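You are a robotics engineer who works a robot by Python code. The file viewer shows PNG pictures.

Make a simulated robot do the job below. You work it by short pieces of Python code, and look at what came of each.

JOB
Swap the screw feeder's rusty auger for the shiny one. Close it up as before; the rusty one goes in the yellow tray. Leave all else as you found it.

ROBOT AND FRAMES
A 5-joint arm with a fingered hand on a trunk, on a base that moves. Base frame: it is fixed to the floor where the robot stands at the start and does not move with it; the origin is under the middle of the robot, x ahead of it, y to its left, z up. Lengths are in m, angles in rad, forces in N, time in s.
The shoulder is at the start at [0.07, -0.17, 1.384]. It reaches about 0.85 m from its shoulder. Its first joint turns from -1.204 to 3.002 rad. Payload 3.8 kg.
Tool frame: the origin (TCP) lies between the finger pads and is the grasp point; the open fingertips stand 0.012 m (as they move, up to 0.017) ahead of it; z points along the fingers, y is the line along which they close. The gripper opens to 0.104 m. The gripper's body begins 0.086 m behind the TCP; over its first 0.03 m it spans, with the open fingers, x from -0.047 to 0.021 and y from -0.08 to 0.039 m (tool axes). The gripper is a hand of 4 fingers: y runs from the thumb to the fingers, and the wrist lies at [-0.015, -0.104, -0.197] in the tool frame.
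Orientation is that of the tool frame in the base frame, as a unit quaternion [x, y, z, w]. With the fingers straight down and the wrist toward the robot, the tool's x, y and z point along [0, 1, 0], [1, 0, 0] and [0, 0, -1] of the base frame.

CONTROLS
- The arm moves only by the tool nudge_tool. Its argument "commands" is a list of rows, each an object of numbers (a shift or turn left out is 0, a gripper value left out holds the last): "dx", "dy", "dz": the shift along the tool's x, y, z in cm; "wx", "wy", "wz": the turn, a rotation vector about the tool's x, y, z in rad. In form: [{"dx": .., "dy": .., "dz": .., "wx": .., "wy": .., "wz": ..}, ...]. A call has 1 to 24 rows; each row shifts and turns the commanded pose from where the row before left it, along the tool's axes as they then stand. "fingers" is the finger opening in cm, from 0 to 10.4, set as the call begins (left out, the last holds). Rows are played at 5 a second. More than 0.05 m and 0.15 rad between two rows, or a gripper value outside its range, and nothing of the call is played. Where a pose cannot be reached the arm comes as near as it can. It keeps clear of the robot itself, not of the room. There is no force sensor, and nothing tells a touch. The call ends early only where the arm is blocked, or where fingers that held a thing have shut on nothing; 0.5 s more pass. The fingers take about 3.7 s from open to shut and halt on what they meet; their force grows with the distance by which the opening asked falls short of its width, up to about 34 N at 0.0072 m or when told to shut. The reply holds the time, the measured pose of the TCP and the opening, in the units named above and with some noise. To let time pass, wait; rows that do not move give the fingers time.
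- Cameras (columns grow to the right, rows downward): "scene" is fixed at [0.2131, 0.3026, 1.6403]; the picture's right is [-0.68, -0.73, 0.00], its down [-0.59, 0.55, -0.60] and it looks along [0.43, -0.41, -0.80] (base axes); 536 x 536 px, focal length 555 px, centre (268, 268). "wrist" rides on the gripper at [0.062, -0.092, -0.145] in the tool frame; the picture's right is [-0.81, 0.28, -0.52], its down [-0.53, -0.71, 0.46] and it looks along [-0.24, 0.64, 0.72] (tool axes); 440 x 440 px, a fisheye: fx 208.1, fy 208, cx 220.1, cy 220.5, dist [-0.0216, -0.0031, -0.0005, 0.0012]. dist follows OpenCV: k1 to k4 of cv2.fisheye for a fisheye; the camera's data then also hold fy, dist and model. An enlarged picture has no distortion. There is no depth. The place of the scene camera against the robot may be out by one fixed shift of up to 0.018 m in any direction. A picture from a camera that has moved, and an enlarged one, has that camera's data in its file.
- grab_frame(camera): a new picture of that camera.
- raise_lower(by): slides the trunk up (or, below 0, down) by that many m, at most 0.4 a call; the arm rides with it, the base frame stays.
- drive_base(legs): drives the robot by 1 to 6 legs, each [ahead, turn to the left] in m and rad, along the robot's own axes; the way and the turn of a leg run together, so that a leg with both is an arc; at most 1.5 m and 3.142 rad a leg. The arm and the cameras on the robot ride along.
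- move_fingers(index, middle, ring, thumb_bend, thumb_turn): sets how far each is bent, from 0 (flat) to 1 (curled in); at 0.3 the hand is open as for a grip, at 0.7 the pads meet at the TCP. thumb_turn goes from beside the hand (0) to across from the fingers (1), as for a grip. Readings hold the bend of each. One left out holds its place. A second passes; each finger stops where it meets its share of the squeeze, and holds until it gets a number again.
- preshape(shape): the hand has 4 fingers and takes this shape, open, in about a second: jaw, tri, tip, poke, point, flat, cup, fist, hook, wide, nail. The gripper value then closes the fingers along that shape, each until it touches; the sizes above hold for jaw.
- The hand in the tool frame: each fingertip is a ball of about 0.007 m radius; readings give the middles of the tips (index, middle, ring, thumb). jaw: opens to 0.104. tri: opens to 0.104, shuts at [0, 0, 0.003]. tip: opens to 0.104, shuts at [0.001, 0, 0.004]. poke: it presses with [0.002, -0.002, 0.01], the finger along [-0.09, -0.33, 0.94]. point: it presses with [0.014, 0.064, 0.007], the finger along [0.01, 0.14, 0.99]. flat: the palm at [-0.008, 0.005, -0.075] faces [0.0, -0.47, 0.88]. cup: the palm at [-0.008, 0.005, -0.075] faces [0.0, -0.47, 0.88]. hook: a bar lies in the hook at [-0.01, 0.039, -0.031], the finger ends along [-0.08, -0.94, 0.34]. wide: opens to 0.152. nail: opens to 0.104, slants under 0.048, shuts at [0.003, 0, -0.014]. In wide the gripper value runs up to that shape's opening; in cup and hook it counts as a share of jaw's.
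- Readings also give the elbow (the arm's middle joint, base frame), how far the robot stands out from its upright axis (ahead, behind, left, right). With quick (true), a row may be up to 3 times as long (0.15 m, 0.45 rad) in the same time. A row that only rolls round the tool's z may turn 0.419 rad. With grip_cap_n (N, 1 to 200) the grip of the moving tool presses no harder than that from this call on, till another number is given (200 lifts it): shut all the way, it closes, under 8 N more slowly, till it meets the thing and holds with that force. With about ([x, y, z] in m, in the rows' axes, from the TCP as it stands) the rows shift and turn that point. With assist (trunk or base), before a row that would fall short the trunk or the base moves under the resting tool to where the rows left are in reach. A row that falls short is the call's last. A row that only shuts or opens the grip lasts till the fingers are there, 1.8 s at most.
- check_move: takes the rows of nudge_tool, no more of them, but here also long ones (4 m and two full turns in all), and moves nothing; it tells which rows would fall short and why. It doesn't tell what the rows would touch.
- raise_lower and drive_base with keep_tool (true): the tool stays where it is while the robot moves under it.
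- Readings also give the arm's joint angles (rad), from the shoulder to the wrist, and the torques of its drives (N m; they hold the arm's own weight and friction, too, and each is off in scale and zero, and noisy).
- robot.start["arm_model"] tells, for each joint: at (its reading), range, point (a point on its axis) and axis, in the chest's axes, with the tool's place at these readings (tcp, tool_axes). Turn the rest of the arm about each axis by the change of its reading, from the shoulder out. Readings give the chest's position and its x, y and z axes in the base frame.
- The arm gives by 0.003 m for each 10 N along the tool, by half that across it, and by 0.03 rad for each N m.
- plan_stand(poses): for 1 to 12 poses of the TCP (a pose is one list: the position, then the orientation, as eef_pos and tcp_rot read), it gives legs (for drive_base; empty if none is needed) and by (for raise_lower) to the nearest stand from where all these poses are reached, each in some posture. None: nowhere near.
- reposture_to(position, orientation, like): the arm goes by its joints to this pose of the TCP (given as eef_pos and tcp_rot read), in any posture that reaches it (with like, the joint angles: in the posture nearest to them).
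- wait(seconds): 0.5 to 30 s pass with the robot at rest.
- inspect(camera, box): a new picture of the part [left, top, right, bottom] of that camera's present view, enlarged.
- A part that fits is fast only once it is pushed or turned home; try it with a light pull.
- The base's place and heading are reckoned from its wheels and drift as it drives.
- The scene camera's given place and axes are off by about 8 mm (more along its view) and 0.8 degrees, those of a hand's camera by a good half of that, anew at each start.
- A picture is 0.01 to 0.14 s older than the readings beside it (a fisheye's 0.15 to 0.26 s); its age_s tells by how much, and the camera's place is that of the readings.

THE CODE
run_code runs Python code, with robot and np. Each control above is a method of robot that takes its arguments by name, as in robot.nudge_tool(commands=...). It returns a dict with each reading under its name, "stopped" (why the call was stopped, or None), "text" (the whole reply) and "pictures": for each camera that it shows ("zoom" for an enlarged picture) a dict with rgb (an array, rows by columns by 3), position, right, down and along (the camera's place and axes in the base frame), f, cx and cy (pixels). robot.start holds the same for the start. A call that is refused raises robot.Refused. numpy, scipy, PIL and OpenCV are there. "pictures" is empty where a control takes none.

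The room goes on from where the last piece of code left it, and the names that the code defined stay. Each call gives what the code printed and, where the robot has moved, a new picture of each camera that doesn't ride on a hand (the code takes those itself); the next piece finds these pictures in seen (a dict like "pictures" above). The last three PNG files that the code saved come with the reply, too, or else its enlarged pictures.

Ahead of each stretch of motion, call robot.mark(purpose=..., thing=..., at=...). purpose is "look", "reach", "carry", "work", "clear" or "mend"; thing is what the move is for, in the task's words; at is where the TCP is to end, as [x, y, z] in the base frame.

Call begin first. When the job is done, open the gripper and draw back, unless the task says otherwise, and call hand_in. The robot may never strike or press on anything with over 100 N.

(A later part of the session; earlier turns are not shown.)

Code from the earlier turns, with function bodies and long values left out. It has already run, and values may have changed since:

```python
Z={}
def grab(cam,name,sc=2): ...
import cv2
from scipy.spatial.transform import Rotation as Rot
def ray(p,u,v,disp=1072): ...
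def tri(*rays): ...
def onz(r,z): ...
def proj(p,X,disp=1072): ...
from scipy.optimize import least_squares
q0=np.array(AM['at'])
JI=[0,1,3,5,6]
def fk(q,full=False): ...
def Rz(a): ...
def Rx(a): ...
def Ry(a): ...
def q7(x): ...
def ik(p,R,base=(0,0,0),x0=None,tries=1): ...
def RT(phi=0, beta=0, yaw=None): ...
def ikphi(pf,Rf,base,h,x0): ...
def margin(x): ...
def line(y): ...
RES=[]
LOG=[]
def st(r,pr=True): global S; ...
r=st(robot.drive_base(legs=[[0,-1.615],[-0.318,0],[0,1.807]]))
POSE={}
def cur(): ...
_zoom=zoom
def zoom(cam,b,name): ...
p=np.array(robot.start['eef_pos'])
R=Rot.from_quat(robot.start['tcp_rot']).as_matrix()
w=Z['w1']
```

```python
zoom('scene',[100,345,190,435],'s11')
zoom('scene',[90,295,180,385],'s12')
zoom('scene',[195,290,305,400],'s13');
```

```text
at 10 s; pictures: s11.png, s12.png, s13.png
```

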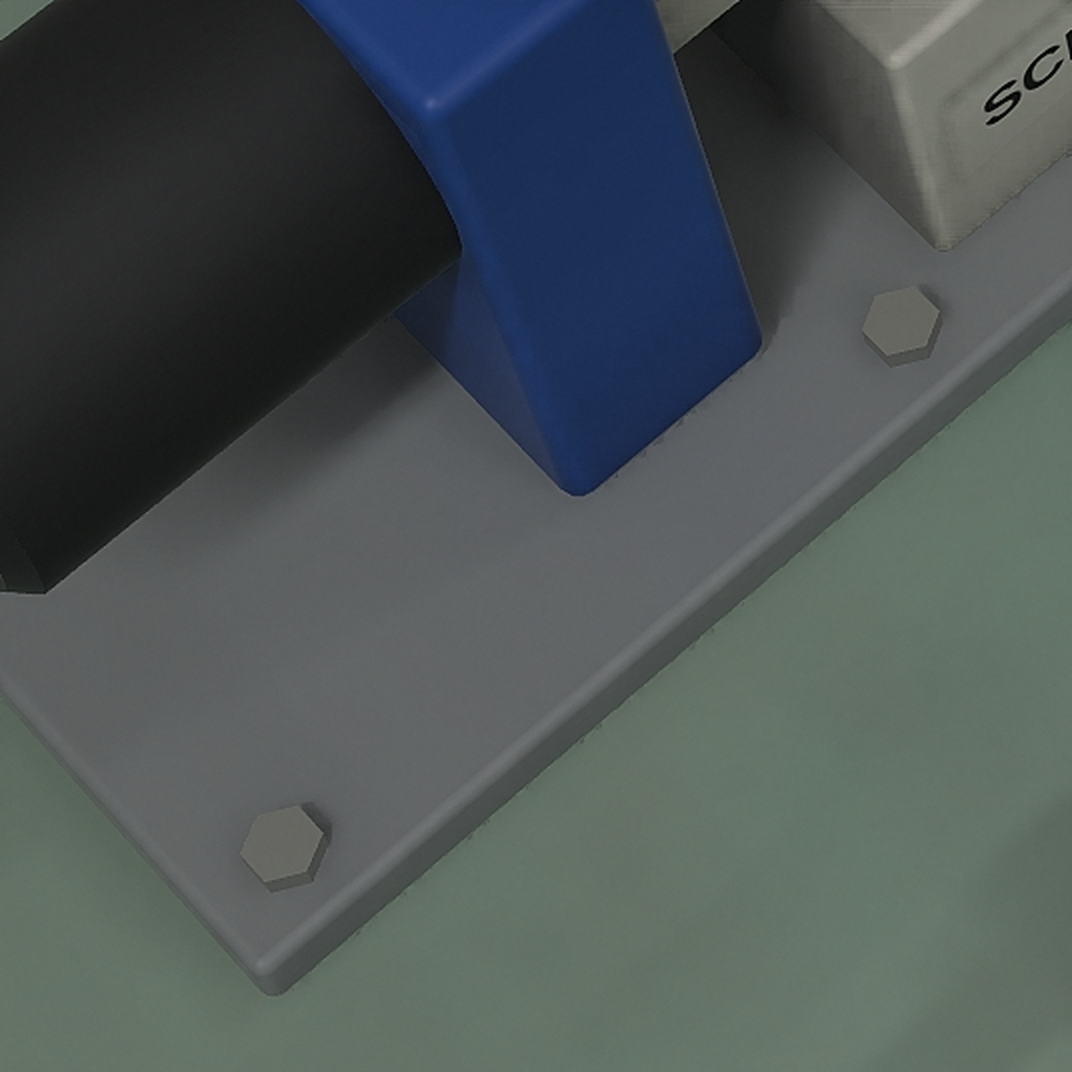

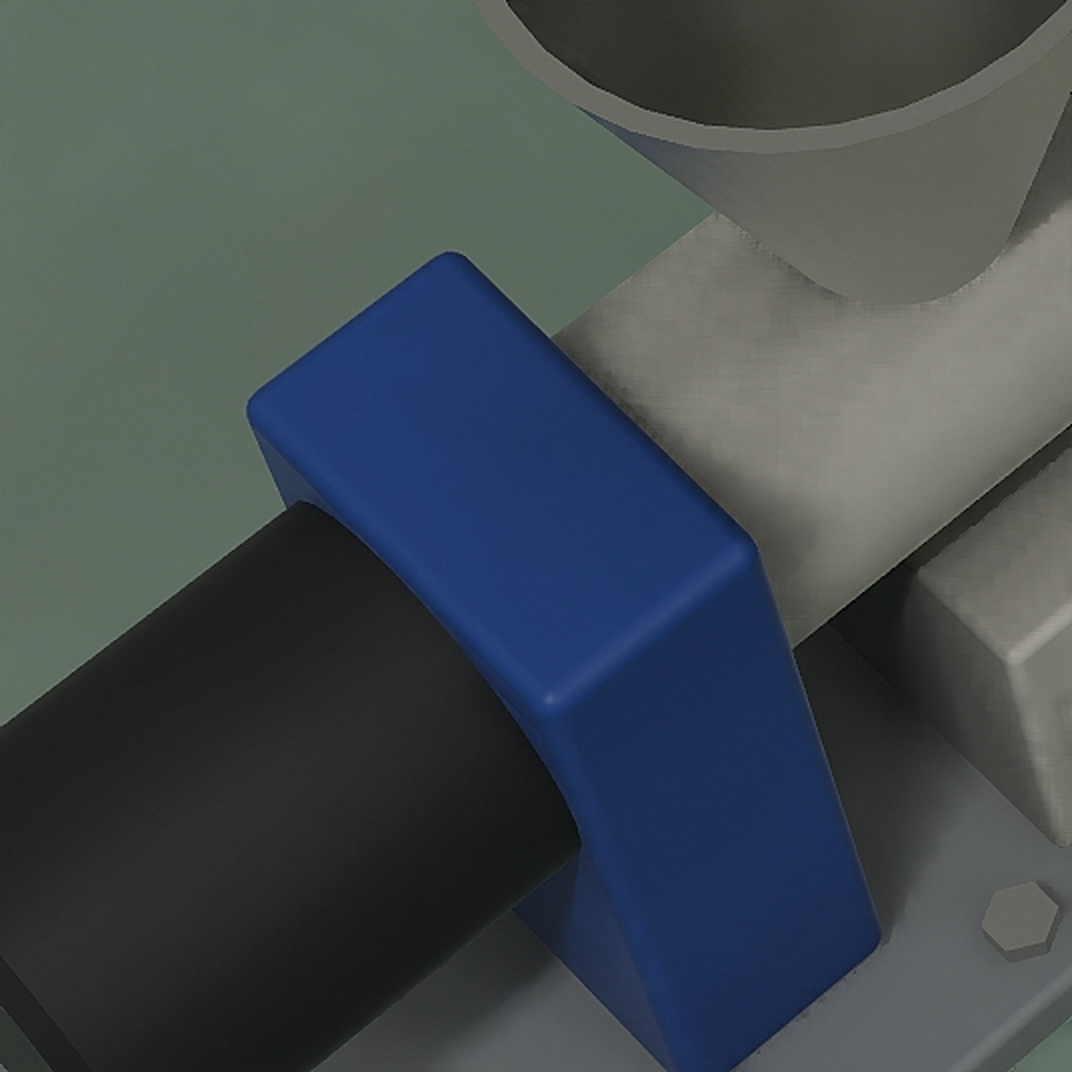

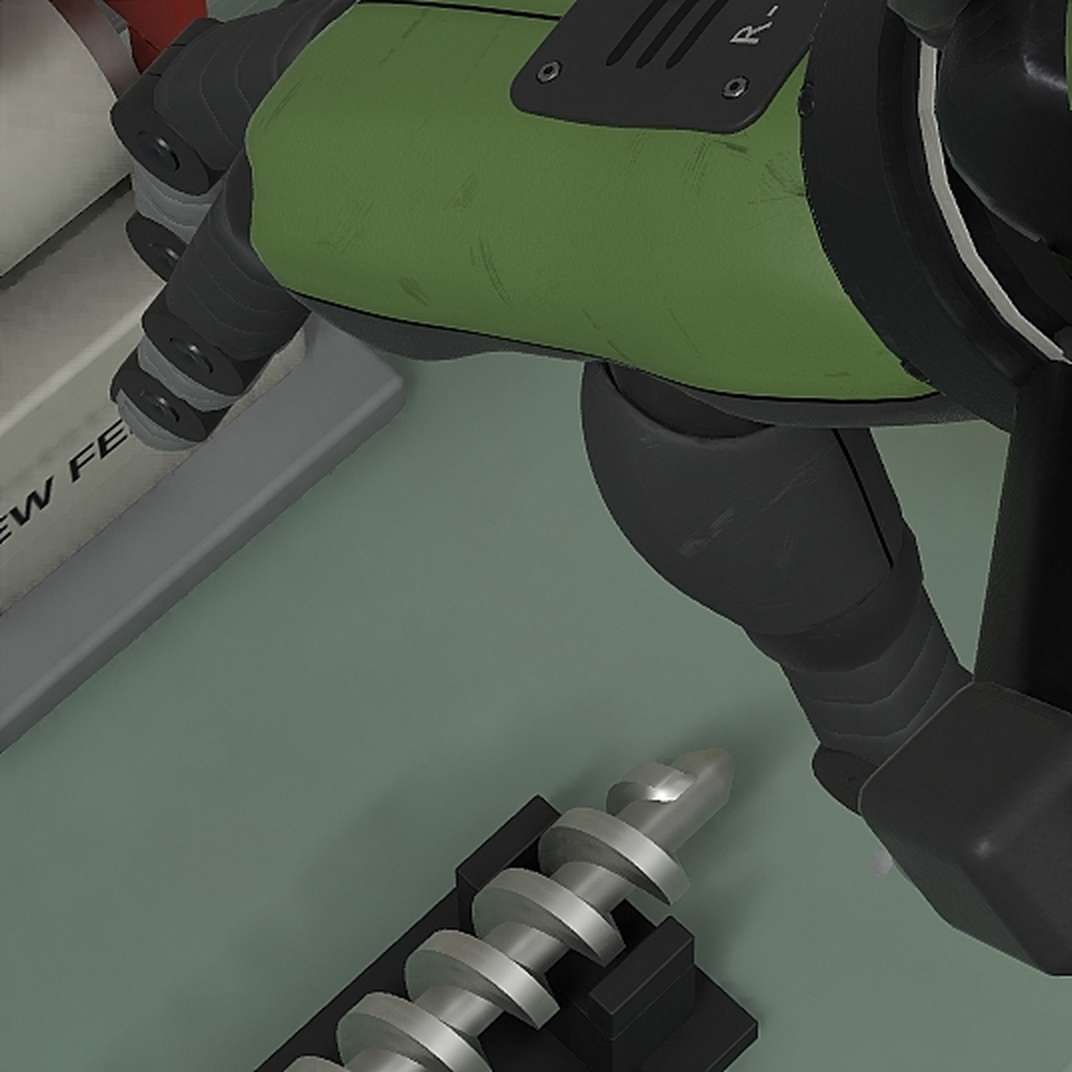

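```python
PAR=dict(fx=.63,fy=.037,fyaw=.04,bn=.038,bu1=.21,bu2=.11,bz=.861,pn=.048,pu0=-.008,pu1=.22,pz=.857,gn=.03,gu0=.13,gu1=.16,gz=.96,gz0=.858,
 kn=.034,ku=.1,kz=.91,on=.034,inn=.022,ou=.02,oz=.944,oz0=.91,cn=.029,co=0,cu0=.009,cu1=.015,cz=.986,
 rx=.483,ry=.123,ryaw=.04,ro=.017,ri=.012,ru0=.037,ru1=.055,rz=.88,rpn=.026,rpu=.06,rpz=.855)
PRI={'co':(0,0.0007)}
for i in range(3):
    PAR[f'sp{i}']=0;PRI[f'sp{i}']=(0,.012);PAR[f'sr{i}']=0;PRI[f'sr{i}']=(0,.012 if i<2 else .025)
    PAR[f'wp{i}']=0;PRI[f'wp{i}']=(0,.003);PAR[f'wr{i}']=0;PRI[f'wr{i}']=(0,.005)
    PAR[f'd{i}']=0;PRI[f'd{i}']=(0,.01 if i<2 else .02)
def Fp(P,n,u,z):
    c,s=np.cos(P['fyaw']),np.sin(P['fyaw']);return np.array([P['fx']+c*n-s*u,P['fy']+s*n+c*u,z])
def Rp(P,n,u,z):
    c,s=np.cos(P['ryaw']),np.sin(P['ryaw']);return np.array([P['rx']+c*n-s*u,P['ry']+s*n+c*u,z])
PTS=dict(bolt1='F(-bn,bu1,bz)',bolt2='F(-bn,bu2,bz)',pl_nb='F(-pn,pu1,pz)',pl_nf='F(-pn,pu0,pz)',pl_ff='F(pn,pu0,pz)',
 g_nb='F(-gn,gu1,gz)',g_nf='F(-gn,gu0,gz)',g_fb='F(gn,gu1,gz)',g_ff='F(gn,gu0,gz)',g_nb0='F(-gn,gu1,gz0)',g_nf0='F(-gn,gu0,gz0)',
 k='F(-kn,ku,kz)',o_nob='F(-on,ou,oz)',o_nof='F(-on,0,oz)',o_nib='F(-inn,ou,oz)',o_nif='F(-inn,0,oz)',o_nof0='F(-on,0,oz0)',
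 o_fof='F(on,0,oz)',o_fif='F(inn,0,oz)',o_fob='F(on,ou,oz)',o_fib='F(inn,ou,oz)',o_fof0='F(on,0,oz0)',
 c_nf='F(co-cn,cu0,cz)',c_nb='F(co-cn,cu1,cz)',c_ff='F(co+cn,cu0,cz)',c_fb='F(co+cn,cu1,cz)',
 rp_nf='Q(-rpn,-rpu,rpz)',rp_nb='Q(-rpn,rpu,rpz)',rp_fb='Q(rpn,rpu,rpz)',rp_ff='Q(rpn,-rpu,rpz)',
 r1='Q(ro,-ru1,rz)',r2='Q(ro,-ru0,rz)',r3='Q(-ri,-ru1,rz)',r4='Q(-ro,-ru1,rz)',r5='Q(-ro,-ru0,rz)',r6='Q(-ri,-ru0,rz)',
 r7='Q(ro,ru0,rz)',r8='Q(ro,ru1,rz)',r9='Q(-ro,ru0,rz)',r10='Q(-ro,ru1,rz)',r11='Q(-ri,ru0,rz)')
def free(name,X):
    for i in range(3): PAR[f'{name}_{i}']=float(X[i])
    PTS[name]=f'np.array([{name}_0,{name}_1,{name}_2])'
free('guard',(.6965,.4317,.851))
OBS=[]
def ob(img,sig=2.5,**k):
    for n,uv in k.items(): OBS.append((img,n,np.array(uv,float),sig))
ob('s11',2,bolt1=(281,842),bolt2=(901,320));ob('s11',4,pl_nb=(261,967),g_nb=(431,103),g_nb0=(580,495),g_nf0=(760,349),k=(895,63))
ob('s12',4,g_nb=(551,700),g_nf=(748,543),g_fb=(250,403),g_ff=(451,253))
ob('s13',4,pl_nf=(400,381))
ob('s1',2.5,o_nob=(463,778),o_nof=(583,686),o_nib=(387,711),o_nif=(509,621),o_nof0=(597,829),c_fb=(136,255),c_ff=(167,233),c_nb=(445,519),c_nf=(476,493))
ob('s2',3,r1=(397,385),r2=(246,525),r3=(640,607),r4=(683,647),r5=(532,786),r6=(491,748),rp_nf=(800,803))
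ob('s3',3,r7=(626,228),r8=(460,381),r9=(914,514),r10=(748,672),r11=(870,473),rp_nb=(786,921),rp_fb=(373,494))
ob('w11',1.5,bolt1=(299,665),bolt2=(697,990));ob('w11',3,pl_nb=(219,665),g_nb=(760,494),g_nf=(890,613),g_fb=(918,356),g_ff=(1039,465),g_nb0=(556,819),g_nf0=(670,912),k=(862,898),guard=(102,34))
ob('w12',2,bolt2=(177,473),o_nob=(884,598),o_nib=(916,536),o_nof0=(851,764));ob('w12',3,k=(370,360),pl_nf=(673,956))
ob('w13',2.5,r1=(951,607),r2=(876,548),r4=(851,773),r5=(768,711),r6=(786,686),r7=(543,292),r8=(461,228),r9=(404,440),r10=(318,375),rp_nb=(222,444),rp_nf=(792,860),rp_fb=(432,238))
ob('w1',4,bolt1=(310,655),bolt2=(558,813),pl_nf=(793,985),pl_nb=(260,652),pl_ff=(912,935),c_nb=(742,663),c_nf=(752,669),c_ff=(855,666),g_nb=(350,437),g_nf=(441,505),rp_nf=(456,1033),rp_nb=(58,823),rp_ff=(576,994),o_nof=(775,797),o_nob=(726,763))
VG={'w1':'start','w11':'v1','w12':'v1','w13':'v1'}
def rv(P,pre): return np.array([P[pre+'0'],P[pre+'1'],P[pre+'2']])
def cam(name,P=None):
    P=P or PAR;p=dict(Z[name]);M=np.c_[p['right'],p['down'],p['along']];o=np.array(p['position'])
    if name[0]=='s':
        M=cv2.Rodrigues(rv(P,'sr').astype(float))[0]@M;o=o+rv(P,'sp')
    else:
        o=o+M@rv(P,'wp');M=M@cv2.Rodrigues(rv(P,'wr').astype(float))[0]
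        g=VG.get(name)
        if g=='start':
            B=Rz(P['d2']);o=B@o+[P['d0'],P['d1'],0];M=B@M
        if g and g+'p0' in P:
            o=o+rv(P,g+'p');M=cv2.Rodrigues(rv(P,g+'r').astype(float))[0]@M
    p['position']=o;p['right'],p['down'],p['along']=M.T
    return p
def pt(n,P=None):
    P=P or PAR
    return eval(PTS.get(n,n),dict(P,np=np,F=lambda *a:Fp(P,*a),Q=lambda *a:Rp(P,*a)))
EXTRA=[]
def BA(show=True,vs=(.0004,.0012)):
    for g in set(VG[o[0]] for o in OBS if o[0] in VG):
        for i in range(3):
            PAR.setdefault(f'{g}p{i}',0);PAR.setdefault(f'{g}r{i}',0);PRI[f'{g}p{i}']=(0,vs[0]);PRI[f'{g}r{i}']=(0,vs[1])
    keys=list(PAR);x0=np.array([PAR[k] for k in keys],float)
    code={n:compile(PTS[n],'x','eval') for n in set(o[1] for o in OBS)}
    imgs={}
    for i,o in enumerate(OBS): imgs.setdefault(o[0],[]).append(i)
    def f(x):
        P=dict(zip(keys,x));env=dict(P,np=np,F=lambda *a:Fp(P,*a),Q=lambda *a:Rp(P,*a))
        X={n:eval(c,env) for n,c in code.items()};r=np.zeros((len(OBS),2))
        for im,ii in imgs.items():
            uv=proj(cam(im,P),np.array([X[OBS[i][1]] for i in ii]))
            for j,i in enumerate(ii): r[i]=(uv[j]-OBS[i][2])/OBS[i][3]
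        return np.concatenate([r.ravel(),[(P[k]-m)/s for k,(m,s) in PRI.items()],(x-x0)/0.2]+[np.atleast_1d(e(P)) for e in EXTRA])
    s=least_squares(f,x0,x_scale=0.001,loss='soft_l1',f_scale=1.5,max_nfev=30)
    PAR.update(zip(keys,map(float,s.x)));sd=np.sqrt(np.diag(np.linalg.inv(s.jac.T@s.jac)))
    r=s.fun[:2*len(OBS)].reshape(-1,2)
    print('rms',np.sqrt((r**2).mean()),'bad',[(o[0],o[1],(e*o[3]).round(1)) for o,e in zip(OBS,r) if np.abs(e).max()>1.8])
    if show: print(' '.join(f'{k}={v*1e3:.1f}({d*1e3:.1f})' for k,v,d in zip(keys,s.x,sd) if not(k[0]=='v' or k.startswith('start'))))
BA()
```

```text
rms 0.47154396865228 bad [('w11', 'g_nf', array([5.9, 0.3]))]
fx=627.6(6.1) fy=40.1(3.9) fyaw=39.3(5.7) bn=39.4(0.9) bu1=208.6(3.9) bu2=110.8(2.1) bz=860.8(7.0) pn=48.0(1.1) pu0=-8.3(0.6) pu1=219.3(4.1) pz=855.7(7.1) gn=28.3(0.6) gu0=125.5(2.4) gu1=154.2(2.9) gz=961.8(5.4) gz0=859.5(7.1) kn=34.0(1.4) ku=99.2(1.9) kz=908.3(6.4) on=35.6(0.9) inn=21.4(0.7) ou=20.0(0.5) oz=943.9(5.6) oz0=910.5(6.2) cn=28.5(0.6) co=0.0(0.5) cu0=7.7(0.5) cu1=12.7(0.5) cz=985.4(5.0) rx=479.8(4.0) ry=124.9(3.2) ryaw=42.2(5.6) ro=16.7(0.3) ri=11.8(0.3) ru0=36.3(0.7) ru1=53.7(1.0) rz=880.8(6.6) rpn=24.8(0.5) rpu=59.7(1.1) rpz=853.0(7.1) sp0=-3.6(4.8) sr0=-8.9(3.0) wp0=0.7(3.0) wr0=1.4(4.0) d0=-1.8(2.8) sp1=9.6(5.0) sr1=-3.4(4.1) wp1=0.1(2.9) wr1=4.0(3.7) d1=-0.4(7.1) sp2=-5.4(8.8) sr2=-3.4(5.6) wp2=-0.0(3.0) wr2=-1.9(4.0) d2=7.2(5.3) guard_0=698.3(123.2) guard_1=406.0(97.9) guard_2=832.6(124.3)
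at 10 s; pictures: none, as the robot has not moved
```

```python
def getbase(r=None):
    r=r or S
    a=np.array(r['chest axes']);c=r['chest position']
    return (c[0],c[1],np.arctan2(a[0,1],a[0,0])),c[2]
BASE,H=getbase();print(BASE,H)
q=np.array(S['joint angles']);t,R=fk(q);print(Rz(BASE[2])@t+[BASE[0],BASE[1],H],S['eef_pos'])
xs=np.r_[-0.89,2.11,1.63,-0.18,2.23,1.25]
print('clip grips')
for be in (0,0.1,0.2,0.3,0.5,0.8):
    for ph in (0,0.1):
        x,e=ik((0.627,0.05,0.972),RT(ph,be),BASE,xs);print(be,ph,x,round(e,4),round(margin(x),2))
print('clip set-down, beta .2')
for P_ in [(0.72,0.0),(0.73,-0.05),(0.73,0.05),(0.54,0.0),(0.48,-0.25),(0.53,-0.34),(0.72,-0.15)]:
    print(P_,end=' ')
    for yw in (-0.6,-0.4,-0.2,0.04,0.2,0.4):
        x,e=ik((*P_,0.912),RT(0,0.2,yw),BASE,xs);print((yw,round(float(x[5]),3),round(float(margin(x)),2)) if e<1e-4 else '-',end=' ')
    print()
```

```text
(0.0193, 0.3131, np.float64(0.20145507746868807)) 1.3838
[0.4636 0.0943 1.0281] [0.4649, 0.0952, 1.0279]
clip grips
0 0 [-1.0444  2.4322  1.7452 -0.323   2.567   1.3188] 0.0 0.11
0 0.1 [-0.9412  2.3561  1.8498 -0.4334  2.4812  1.2878] 0.0 0.21
0.1 0 [-0.9359  2.3422  1.753  -0.207   2.5311  1.2881] 0.0 0.22
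0.1 0.1 [-0.8446  2.2635  1.8437 -0.3119  2.4423  1.2638] 0.0 0.3
0.2 0 [-0.8512  2.2644  1.7415 -0.0924  2.5153  1.2633] 0.0 0.3
0.2 0.1 [-0.7693  2.1833  1.8224 -0.1928  2.4229  1.2446] 0.0 0.38
0.3 0 [-0.7794  2.1962  1.7194  0.0205  2.5147  1.2407] 0.0 0.37
0.3 0.1 [-0.7059  2.1134  1.7926 -0.0756  2.419   1.2271] 0.0 0.45
0.5 0 [-0.6528  2.0838  1.6595  0.2402  2.5527  1.1948] 0.0 0.45
0.5 0.1 [-0.5943  2.0002  1.7198  0.1533  2.4511  1.1898] 0.0 0.55
0.8 0 [-0.4524  1.9749  1.5559  0.5502  2.7107  1.1031] 0.0 0.29
0.8 0.1 [-0.4147  1.8942  1.603   0.475   2.6009  1.1093] 0.0 0.4
clip set-down, beta .2
(0.72, 0.0) - - (-0.2, 1.178, 0.14) (0.04, 1.091, 0.18) (0.2, 0.991, 0.14) - 
(0.73, -0.05) - - (-0.2, 1.15, 0.16) (0.04, 1.044, 0.21) - - 
(0.73, 0.05) - - (-0.2, 1.182, 0.01) (0.04, 1.073, 0.07) - - 
(0.54, 0.0) - (-0.4, 1.302, 0.1) (-0.2, 1.291, 0.21) (0.04, 1.286, 0.27) (0.2, 1.281, 0.29) (0.4, 1.27, 0.3) 
(0.48, -0.25) (-0.6, 1.355, 0.19) (-0.4, 1.348, 0.24) (-0.2, 1.333, 0.25) (0.04, 1.306, 0.25) (0.2, 1.282, 0.24) (0.4, 1.245, 0.23) 
(0.53, -0.34) (-0.6, 1.258, 0.13) (-0.4, 1.225, 0.19) (-0.2, 1.169, 0.23) - - - 
(0.72, -0.15) - (-0.4, 1.169, 0.05) (-0.2, 1.09, 0.18) - - -
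at 10 s; pictures: none, as the robot has not moved
```

```python
def W(x,h=None):
    t,R=fk(q7(x));B=Rz(BASE[2]);return B@t+[BASE[0],BASE[1],x[5] if h is None else h],B@R
def rows_from(poses):
    rows=[]
    for (p0,Ra),(p1,Rb) in zip(poses[:-1],poses[1:]):
        d=Ra.T@(p1-p0)*100;w=Rot.from_matrix(Ra.T@Rb).as_rotvec()
        rows.append(dict(zip(['dx','dy','dz','wx','wy','wz'],[round(float(v),5) for v in np.r_[d,w]])))
    return rows
def ease(n):
    t=np.linspace(0,1,n+1);return 0.35*t+0.65*(3*t**2-2*t**3)
def jpath(xa,xb,n,h):
    return [W(xa+(xb-xa)*s,h) for s in ease(n)]
def ck(rows,**k):
    t=robot.check_move(commands=rows,**k)['text'];return t.split('\n')[0][:220]
XC=np.r_[q0[JI],H]
xg,e=ik((0.627,0.05,0.972),RT(0,0.2),BASE,xs)
poses=jpath(XC,xg,10,H)
for p,R in poses: print(p,p+R@[0.005,0.058,0.003])
rows=rows_from(poses)
print(ck(rows))
for dz in (-0.008,-0.004,-0.002,-0.001,0.001,0.002,0.004,0.008):
    pp=[(p+np.array([0,0,dz*s]),R) for (p,R),s in zip(poses,ease(10))]
    print(dz,ck(rows_from(pp)))
print(robot.check_move(commands=rows))
```

```text
[0.4643 0.0944 1.0283] [0.5201 0.1109 1.0253]
[0.4731 0.0921 1.0285] [0.5291 0.1081 1.0256]
[0.4873 0.0883 1.0295] [0.5435 0.1036 1.0269]
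[0.5054 0.0833 1.0321] [0.5618 0.0977 1.0297]
[0.5261 0.0774 1.0369] [0.5828 0.0908 1.0348]
[0.548  0.0713 1.0442] [0.6049 0.0835 1.0423]
[0.5695 0.0652 1.0538] [0.6267 0.0764 1.0519]
[0.5893 0.0598 1.0648] [0.6467 0.0698 1.063 ]
[0.6062 0.0553 1.0761] [0.6638 0.0644 1.0742]
[0.6191 0.052  1.0859] [0.6767 0.0603 1.084 ]
[0.627  0.05   1.0925] [0.6847 0.0578 1.0906]
every row is in reach
-0.008 would fall short: row 5 (row 5: the arm can't take that pose from this posture; short by 0.013 m and 0.017 rad; no clear posture reaches the last pose from here; with assist the robot looks for a place from which the row
-0.004 every row is in reach
-0.002 every row is in reach
-0.001 every row is in reach
0.001 every row is in reach
0.002 every row is in reach
0.004 every row is in reach
0.008 would fall short: row 7, 9 (row 7: the arm can't take that pose from this posture; short by 0.024 m and 0.035 rad; no clear posture reaches the last pose from here; with assist the robot looks for a place from which the 
{'stopped': None, 'text': 'every row is in reach\nfingertips at the last pose, as now bent (base frame): [[0.684, 0.058, 1.091], [0.686, 0.042, 1.086], [0.687, 0.024, 1.087], [0.568, 0.048, 1.091]]', 'every row is in reach': '', 'fingertips at the last pose, as now bent (base frame)': [[0.684, 0.058, 1.091], [0.686, 0.042, 1.086], [0.687, 0.024, 1.087], [0.568, 0.048, 1.091]], 'pictures': {}}
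at 10 s; pictures: scene
```

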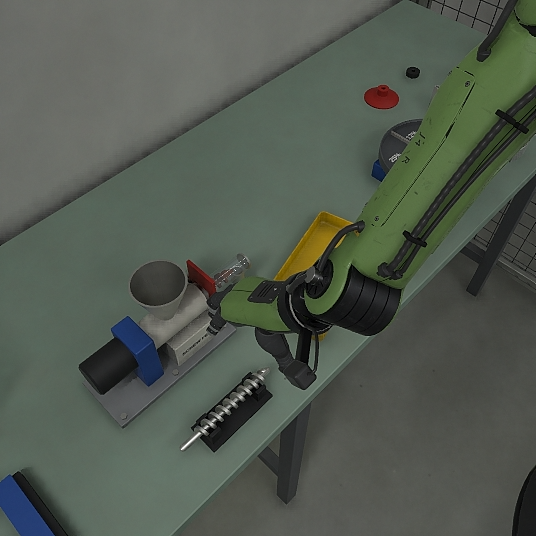

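```python
CMD=W(XC,H)
def play(poses,**k):
    global CMD
    rows=rows_from(poses)
    c=ck(rows)
    if not c.startswith('every'): raise RuntimeError(c)
    r=st(robot.nudge_tool(commands=rows,**k));CMD=poses[-1]
    p,R=cur();print('  err mm',((p-CMD[0])*1e3).round(1),'mrad',(Rot.from_matrix(R@CMD[1].T).as_rotvec()*1e3).round(1))
    if r['stopped']: print(r['text'])
    return r
xv,e=ik((0.55,0.04,1.0),RT(0,0.1,0.1),BASE,XC)
poses=jpath(XC,xv,5,H);print([p for p,R in poses])
robot.mark(purpose='reach',thing='red clip of the screw feeder',at=[0.627,0.05,0.975])
r=st(robot.preshape(shape='tip'));print(r['fingertips'])
r=play(poses,fingers=8.4);XC=xv;print(r['fingertips'])
grab('wrist','w20');
```

```text
[array([0.4643, 0.0944, 1.0283]), array([0.4764, 0.0879, 1.0261]), array([0.4967, 0.0761, 1.024 ]), array([0.5194, 0.0618, 1.024 ]), array([0.5388, 0.0483, 1.0262]), array([0.55  , 0.04  , 1.0285])]
t 11.3 stop None p [0.464, 0.0929, 1.0289] q [0.633, 0.774, 0.0, 0.0] gap 0.1037 
  j [-0.923, 2.051, 0.0, 2.32, 0.0, -0.749, 2.051] tq [8.1, 4.88, 0.22, 1.21, -0.13, -0.33, 0.13] 
  base [0.0149, 0.3129, 0.198] chest [0.0191, 0.3128, 1.3838] bend [0.31, 0.92, 0.93, 0.3, 0.97]
[[-0.0006, 0.0574, 0.0035], [-0.0081, -0.0029, -0.0465], [-0.0249, -0.0081, -0.0512], [0.0001, -0.0588, 0.0024]]
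t 13.0 stop None p [0.551, 0.039, 1.0286] q [0.67, 0.741, 0.033, -0.036] gap 0.0822 
  j [-0.909, 2.084, 0.0, 1.95, 0.0, -0.36, 2.224] tq [9.33, 5.5, -0.03, -0.51, -0.09, -0.46, 0.03] 
  base [0.0149, 0.3129, 0.198] chest [0.0192, 0.3132, 1.3838] bend [0.37, 0.93, 0.95, 0.39, 0.99]
  err mm [ 1.  -1.   0.1] mrad [-2.2 -0.9  0.5]
[[-0.0001, 0.0491, 0.004], [-0.0084, -0.0026, -0.0477], [-0.0254, -0.0066, -0.0552], [0.0005, -0.0503, 0.0023]]
at 13 s; pictures: scene, w20.png
```

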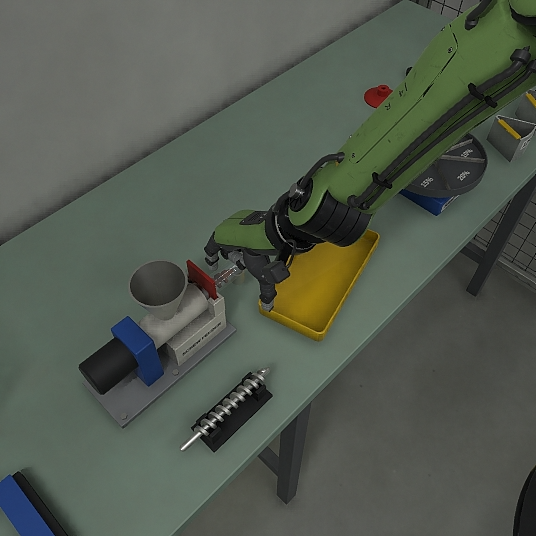

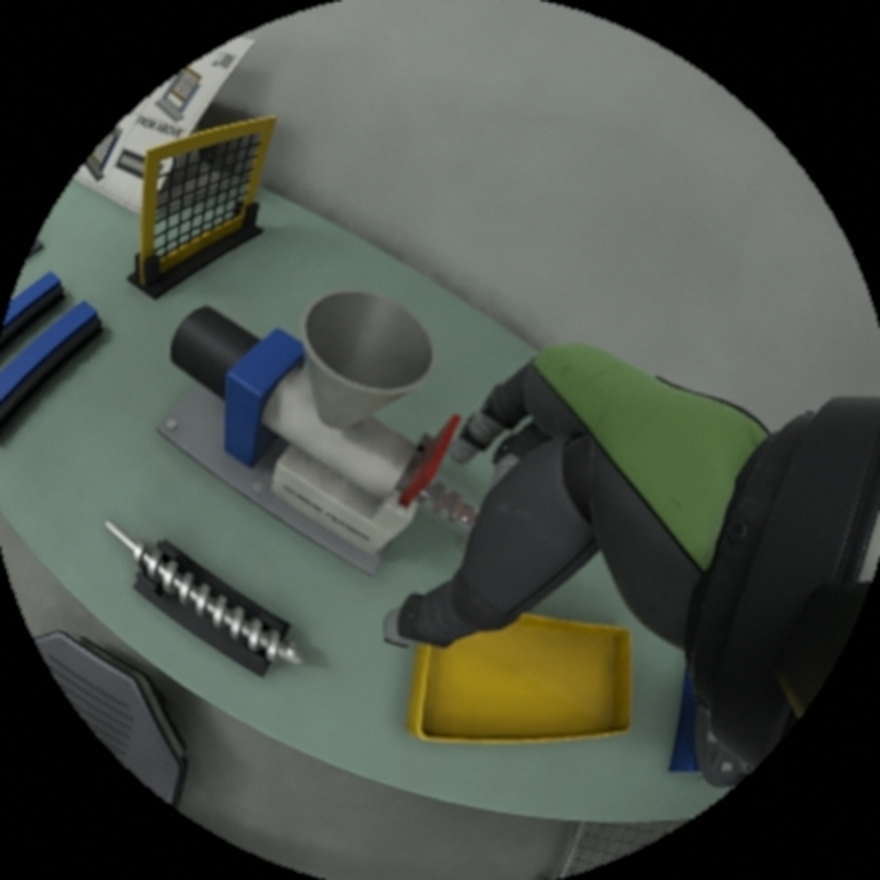

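```python
for n,b in dict(w21=[170,200,260,290],w22=[70,155,170,255],w23=[50,250,160,360]).items():
    p=zoom('wrist',b,n);VG[n]='v2'
print({k:v for k,v in p.items() if k!='rgb'},Z['w20']['position'])
```

```text
{'position': array([0.4536, 0.078 , 1.1789]), 'right': array([ 0.3567, -0.8271,  0.4343]), 'down': array([-0.6635, -0.5516, -0.5055]), 'along': array([ 0.6577, -0.1079, -0.7455]), 'f': 374.3, 'cx': 552.0, 'cy': -34.2, 'age_s': 0.231} [0.4536 0.078  1.1789]
at 13 s; pictures: w21.png, w22.png, w23.png
```

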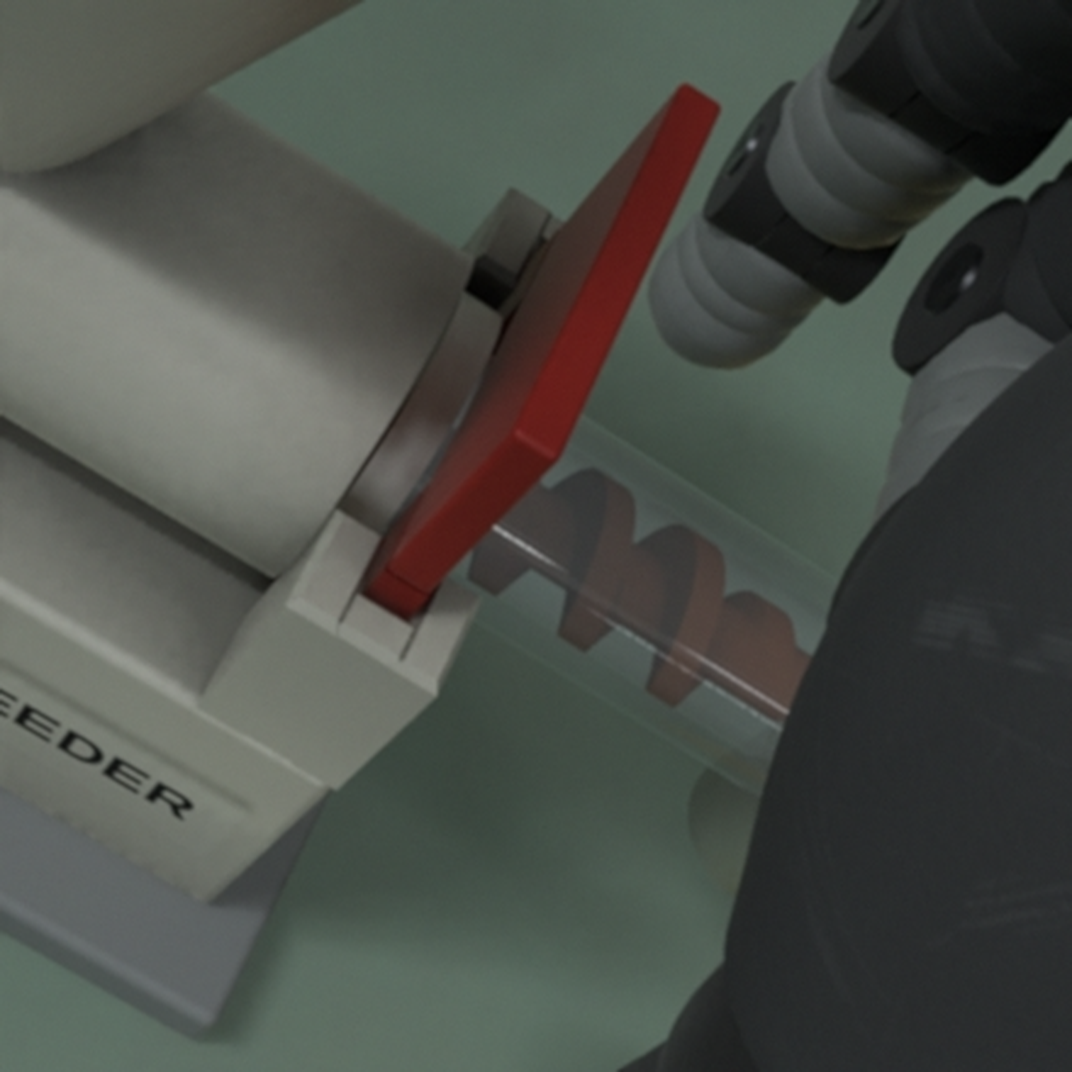

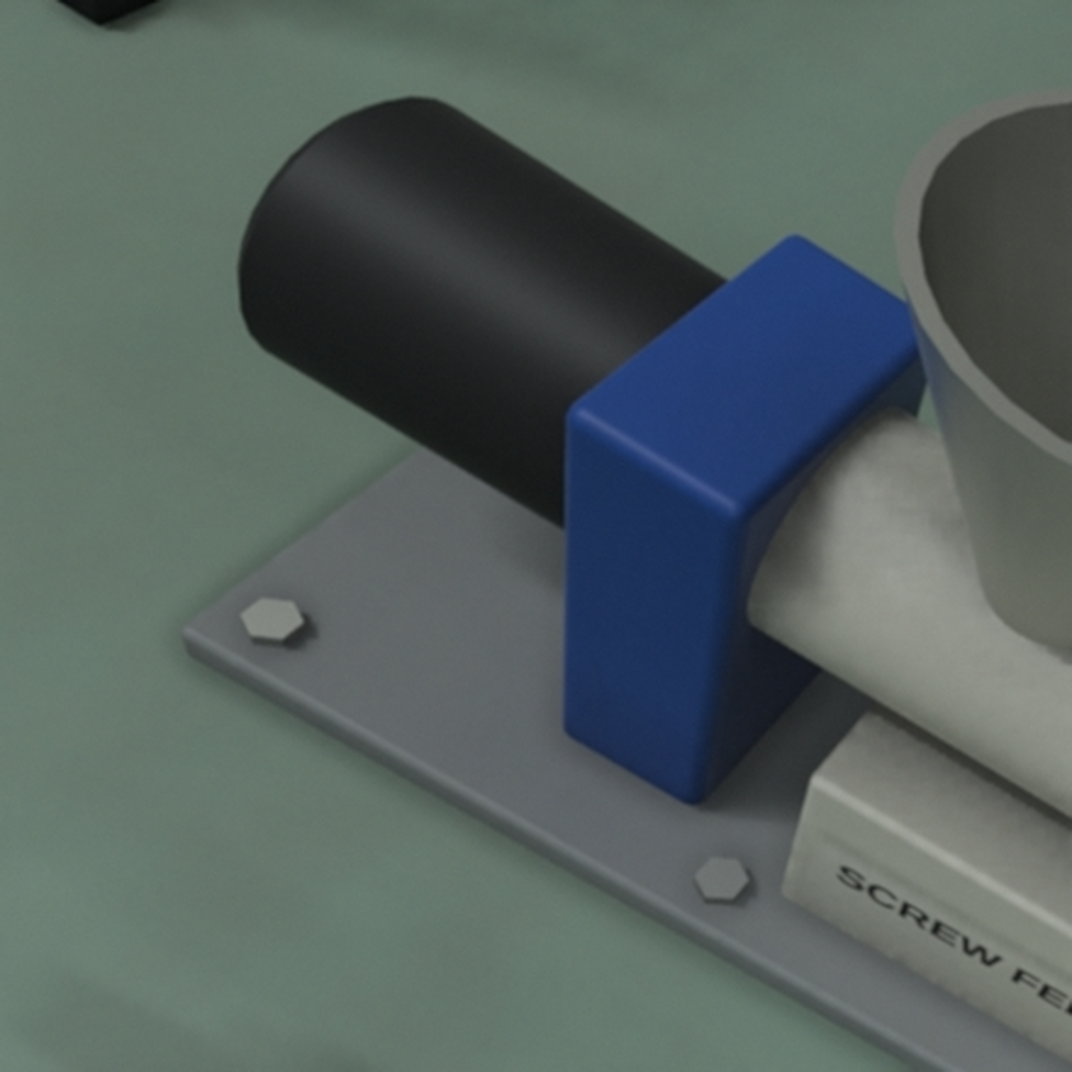

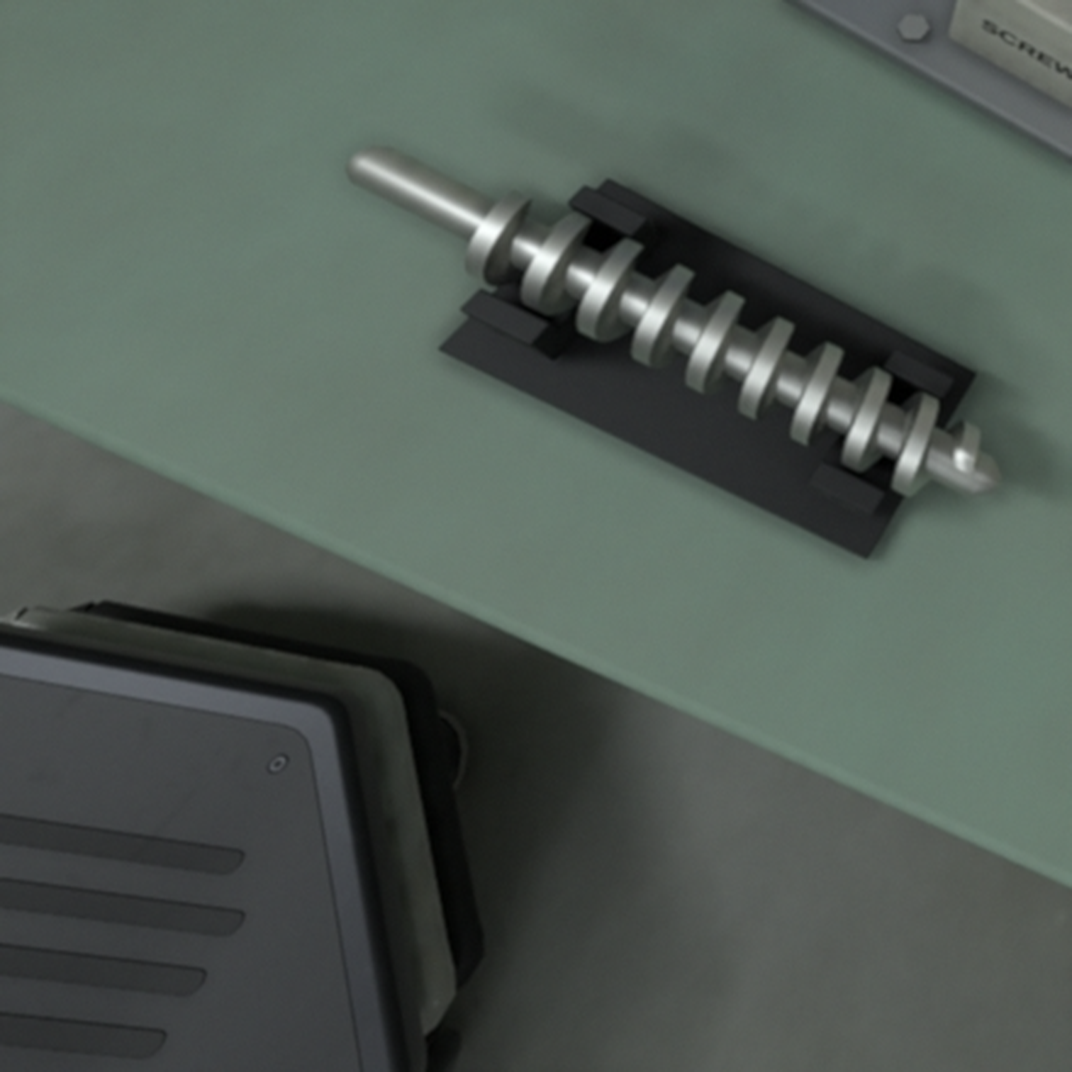

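```python
ob('w21',2,c_nb=(516,432),c_nf=(555,456),c_fb=(684,84),c_ff=(720,105),o_nob=(289,604),o_nof=(437,694),o_nib=(339,510),o_nif=(481,598),o_fob=(512,187),o_nof0=(336,792));ob('w21',3,pl_nf=(205,1023))
ob('w22',1.5,bolt1=(272,619),bolt2=(721,878));ob('w22',3,pl_nb=(187,633),g_nb=(575,411),g_nf=(735,510),g_fb=(795,236),g_nb0=(565,732),g_nf0=(694,803),k=(817,779),guard=(102,25))
ob('w23',2.5,rp_nb=(440,348),rp_nf=(870,558),rp_ff=(976,373),rp_fb=(608,180),r8=(585,187),r10=(462,310),r9=(532,344),r4=(872,515),r5=(810,485),r2=(897,351))
print(proj(cam('w21'),CMD[0]+CMD[1]@S['fingertips'][0]))
for n,(p,R) in (('w21',CMD),('w11',W(np.r_[q0[JI],H]))):
    w=Z[n];print(R.T@(w['position']-p),R.T@w['right'],R.T@w['down'],R.T@w['along'])
BA()
print(proj(cam('w21'),CMD[0]+CMD[1]@S['fingertips'][0]))
zoom('scene',[190,230,280,320],'s21')
print(proj(cam('s21'),CMD[0]+np.array(S['fingertips'])@CMD[1].T))
```

```text
[[710.5645 238.0593]]
[ 0.0622 -0.0921 -0.1449] [-0.8109  0.2723 -0.5178] [-0.5307 -0.7153  0.4548] [-0.2466  0.6436  0.7245]
[ 0.0639 -0.0923 -0.1442] [-0.8109  0.275  -0.5166] [-0.5322 -0.7137  0.4555] [-0.2434  0.6442  0.7251]
rms 0.4876373453923413 bad [('w11', 'g_nf', array([ 6.4, -0.2]))]
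fx=623.4(3.9) fy=35.4(3.3) fyaw=22.6(5.5) bn=39.7(0.5) bu1=209.0(1.7) bu2=111.0(0.9) bz=858.3(3.9) pn=48.5(0.6) pu0=-7.9(0.4) pu1=219.6(1.8) pz=853.3(3.9) gn=28.3(0.3) gu0=125.7(1.1) gu1=154.4(1.3) gz=959.4(3.4) gz0=856.7(4.0) kn=34.3(0.9) ku=99.5(0.9) kz=906.1(3.8) on=35.9(0.4) inn=21.7(0.3) ou=20.1(0.2) oz=941.8(3.5) oz0=908.1(3.7) cn=28.5(0.3) co=0.0(0.4) cu0=7.5(0.3) cu1=12.5(0.3) cz=982.9(3.4) rx=476.6(3.4) ry=122.7(3.2) ryaw=25.6(5.6) ro=16.7(0.2) ri=11.8(0.2) ru0=36.4(0.3) ru1=53.8(0.4) rz=878.4(3.7) rpn=24.8(0.2) rpu=59.8(0.5) rpz=850.5(3.8) sp0=-3.3(4.2) sr0=-7.6(2.8) wp0=-1.8(3.0) wr0=-2.7(3.4) d0=-6.3(2.7) sp1=11.0(4.7) sr1=-2.2(3.7) wp1=2.5(3.4) wr1=7.3(3.4) d1=1.0(3.7) sp2=-5.9(5.2) sr2=-19.4(5.6) wp2=-0.2(2.9) wr2=4.4(4.1) d2=-0.1(5.1) guard_0=687.2(5.4) guard_1=391.1(5.3) guard_2=842.6(5.1)
[[737.0869 209.1733]]
[[228.5371 398.8817]
 [624.1539 284.3887]
 [758.6221 172.2733]
 [879.2005 855.1643]]
at 13 s; pictures: s21.png
```

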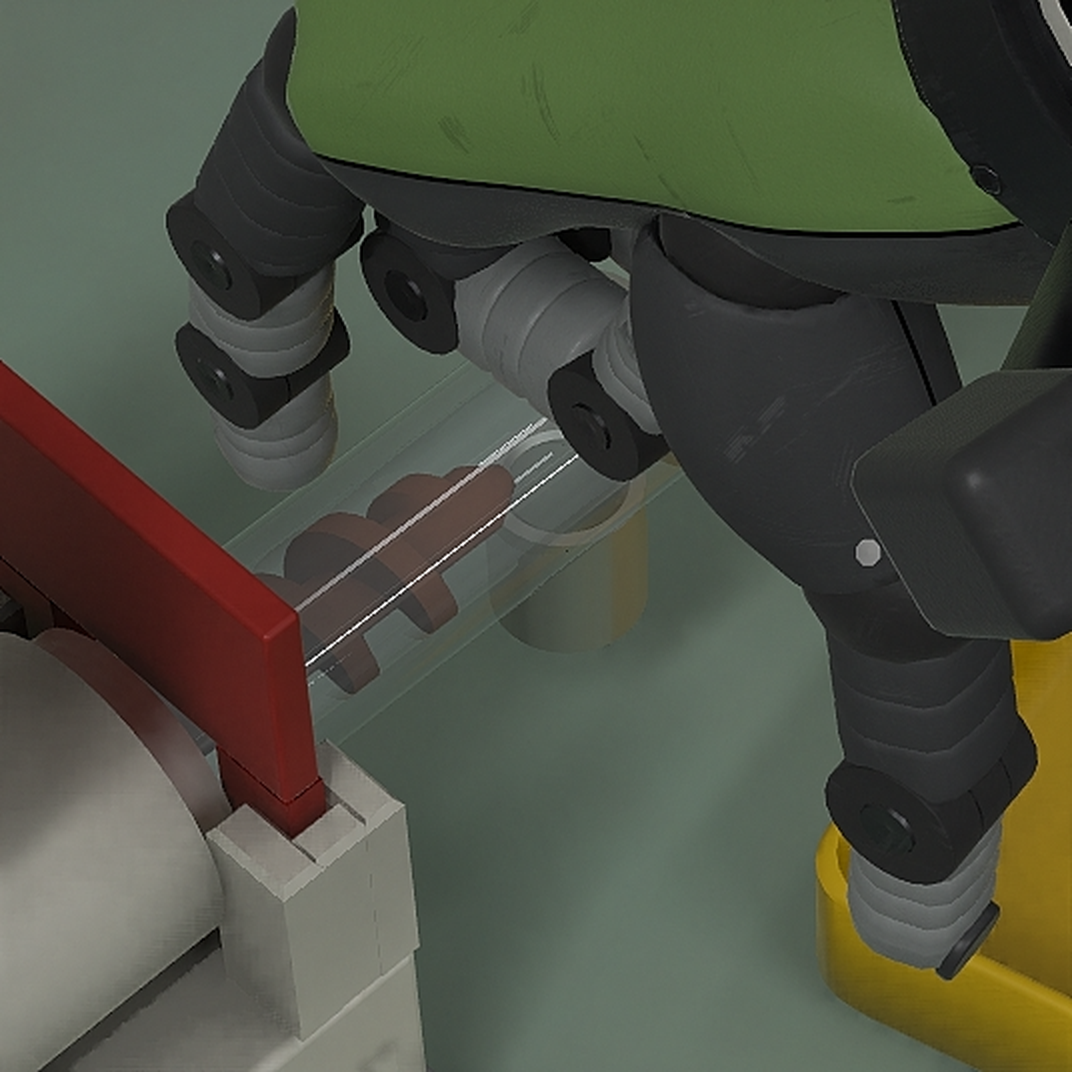

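```python
print(proj(cam('s21'),cam('w21')['position']),proj(cam('s13'),cam('w11')['position']))
def mount():
    ps=[];Rs=[];seen_=set()
    for n,r in list(POSE.items())+[('w1',robot.start)]:
        if n[0]!='w' or r['time_s'] in seen_: continue
        seen_.add(r['time_s']);w=Z[n];R=Rot.from_quat(r['tcp_rot']).as_matrix()
        ps.append(R.T@(w['position']-r['eef_pos']));Rs.append(R.T@np.c_[w['right'],w['down'],w['along']])
    return np.clip(np.mean(ps,0),[.0615,-.0925,-.1455],[.0625,-.0915,-.1445]),Rot.from_matrix(Rs).mean().as_matrix()
MP,MR=mount();print(MP,MR)
def toolof(n):
    w=Z[n];R=Rot.from_matrix(np.c_[w['right'],w['down'],w['along']]@MR.T).as_matrix();return w['position']-R@MP,R
def tipob(wname,idx,**views):
    p,R=toolof(wname);X=p+R@POSE[wname]['fingertips'][idx];g=VG[wname];o=Z[wname]['position']
    n=f'tip{idx}{g}';PTS[n]=f'np.array({X.tolist()})+np.array([{g}p0,{g}p1,{g}p2])+np.cross([{g}r0,{g}r1,{g}r2],{(X-o).tolist()})'
    for im,uv in views.items(): OBS.append((im,n,np.array(uv,float),4))
tipob('w21',0,w21=(722,297),s21=(277,433))
zoom('wrist',[175,280,235,340],'w24');VG['w24']='v2'
print(proj(cam('w24'),CMD[0]+CMD[1]@S['fingertips'][3]))
```

```text
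[[906.3663 516.612 ]] [[932.1099 800.7723]]
[ 0.0625 -0.0925 -0.1449] [[-0.8108 -0.5319 -0.2441]
 [ 0.2741 -0.7137  0.6446]
 [-0.5171  0.4557  0.7245]]
[[523.8836 458.0096]]
at 13 s; pictures: w24.png
```

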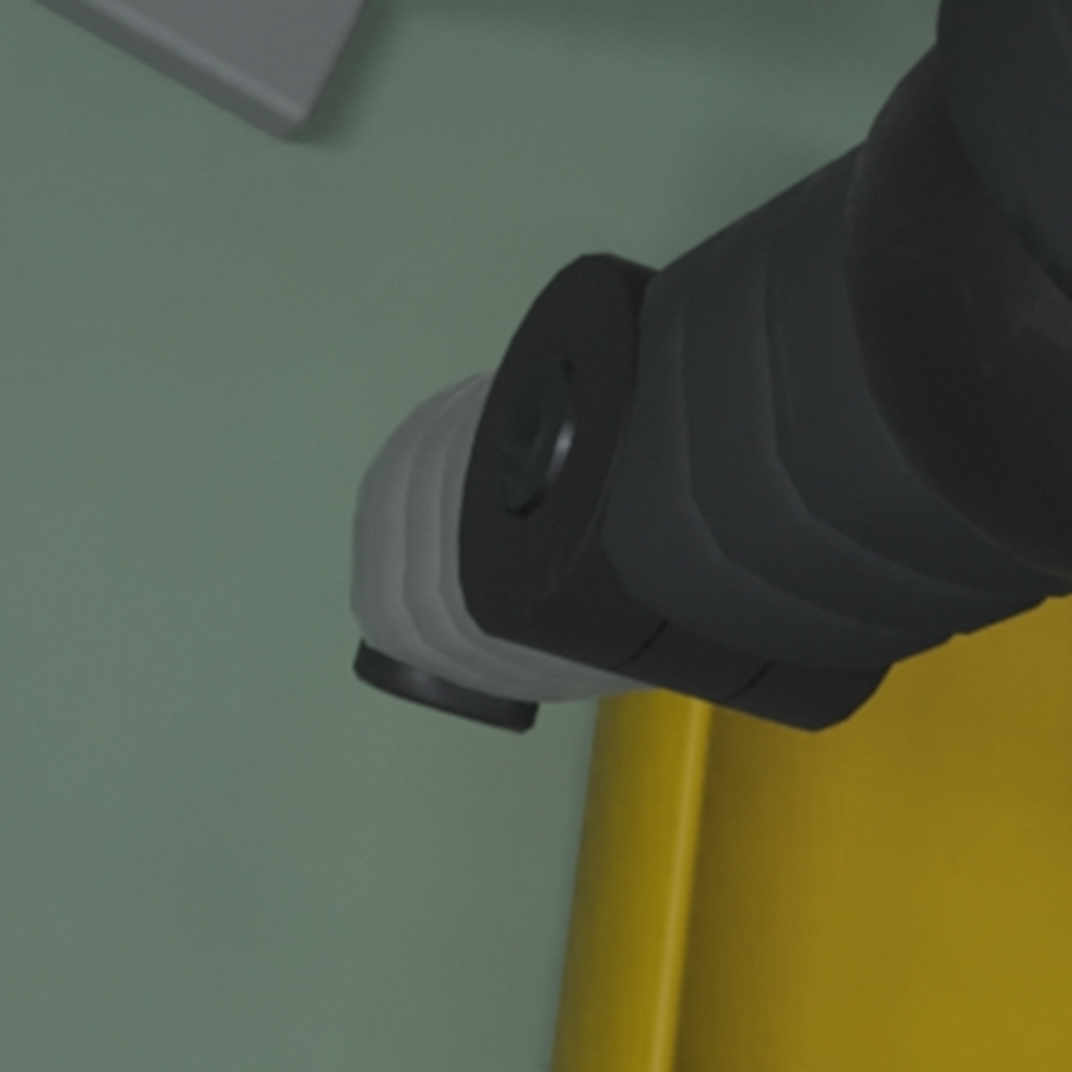

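```python
tipob('w21',3,s21=(917,900));OBS.append(('w24','tip3v2',np.array((515.,537)),10))
tipob('w12',0,w12=(726,395),s13=(165,402))
def dotob(wname,im,uv):
    g=VG[wname];w=Z[wname];M=np.c_[w['right'],w['down'],w['along']]
    for i in range(3): PAR.setdefault(f'dot{i}',0);PRI[f'dot{i}']=(0,.005)
    PTS['dot'+g]=f"np.array({w['position'].tolist()})+np.array([{g}p0,{g}p1,{g}p2])+np.array({M.tolist()})@np.array([dot0,dot1,dot2])"
    OBS.append((im,'dot'+g,np.array(uv,float),1.5))
dotob('w21','s21',(868,552));dotob('w11','s13',(882,863))
BA()
```

```text
rms 0.728352655772299 bad [('w11', 'g_nf', array([8.2, 0.2])), ('w21', 'tip0v2', array([ -1.6, -10. ])), ('s13', 'tip0v1', array([22.7, -8.7]))]
fx=627.0(1.6) fy=39.1(1.0) fyaw=27.7(4.1) bn=39.6(0.5) bu1=209.5(1.3) bu2=111.2(0.7) bz=864.5(2.3) pn=48.5(0.6) pu0=-8.0(0.4) pu1=220.1(1.4) pz=859.4(2.4) gn=28.4(0.3) gu0=126.0(0.8) gu1=154.7(1.0) gz=966.0(1.8) gz0=862.9(2.4) kn=34.4(0.9) ku=99.8(0.7) kz=912.6(2.3) on=36.0(0.3) inn=21.8(0.3) ou=20.2(0.2) oz=948.3(1.8) oz0=914.6(2.1) cn=28.6(0.2) co=-0.0(0.4) cu0=7.5(0.3) cu1=12.5(0.3) cz=989.5(1.6) rx=479.5(1.0) ry=125.9(0.8) ryaw=30.4(4.0) ro=16.7(0.1) ri=11.9(0.2) ru0=36.4(0.2) ru1=53.8(0.3) rz=885.2(2.1) rpn=24.8(0.2) rpu=59.8(0.4) rpz=856.9(2.3) sp0=0.7(2.7) sr0=-2.6(2.7) wp0=-0.2(0.6) wr0=0.0(3.0) d0=-5.4(2.1) sp1=8.9(2.5) sr1=1.5(3.4) wp1=-4.5(0.8) wr1=6.4(2.6) d1=0.1(3.4) sp2=4.0(3.6) sr2=-12.9(3.9) wp2=-3.8(1.3) wr2=0.6(2.8) d2=-0.9(5.2) guard_0=687.2(3.4) guard_1=393.4(3.3) guard_2=851.2(3.8) dot0=-3.0(0.8) dot1=-8.2(1.1) dot2=-5.7(2.3)
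at 13 s; pictures: none, as the robot has not moved
```

```python
OBS[:]=[o for o in OBS if not(o[0]=='s13' and o[1]=='tip0v1')]
BA(False)
YAW=PAR['fyaw']
Rg=RT(0,0.2);pg=pt('F(0,0.010,cz-0.012)')-Rg@[0,0,0.003]
xg,e=ik(pg,Rg,BASE,xs);print(pg,xg)
poses=jpath(XC,xg,6,H);poses[0]=CMD
r=play(poses);XC=xg
def trunk(by):
    global CMD,H
    r=st(robot.raise_lower(by=float(by)));h=r['chest position'][2]
    print('  trunk asked',by,'got',h-H)
    CMD=(CMD[0]+[0,0,h-H],CMD[1]);H=h
    p,R=cur();print('  err mm',((p-CMD[0])*1e3).round(1),'mrad',(Rot.from_matrix(R@CMD[1].T).as_rotvec()*1e3).round(1))
    return r
def wzoom(X,size,name,g):
    w=robot.grab_frame(camera='wrist')['pictures']['wrist'];u,v=proj(w,X,440)[0]
    u=np.clip(u,size/2,440-size/2);v=np.clip(v,size/2,440-size/2)
    zoom('wrist',[u-size/2,v-size/2,u+size/2,v+size/2],name);VG[name]=g
def szoom(X,size,name):
    u,v=proj(cam('s0'),X,536)[0];zoom('scene',[u-size/2,v-size/2,u+size/2,v+size/2],name)
wzoom(pt('F(-0.02,0.15,0.9)'),100,'w31','v3')
wzoom(pt('F(-0.01,0.01,0.95)'),80,'w32','v3')
szoom(CMD[0]+[-0.01,0,0],110,'s31')
```

```text
rms 0.5906998990068885 bad [('w11', 'g_nf', array([7.7, 0.2])), ('w21', 'tip0v2', array([-0.2, -8.3]))]
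[0.6271 0.0487 0.9802] [-0.8563  2.2642  1.7413 -0.1009  2.5233  1.2733]
t 14.6 stop None p [0.6276, 0.0489, 1.091] q [0.693, 0.715, 0.069, -0.071] gap 0.0822 
  j [-0.857, 2.267, 0.0, 1.74, 0.0, -0.098, 2.522] tq [11.44, 6.48, 0.18, -1.99, -0.15, -0.52, 0.18] 
  base [0.0149, 0.3129, 0.198] chest [0.0193, 0.3131, 1.3838] bend [0.37, 0.93, 0.95, 0.38, 0.98]
  err mm [0.5 0.2 0.3] mrad [-1.8 -0.3  1.9]
at 15 s; pictures: scene, w31.png, w32.png, s31.png
```

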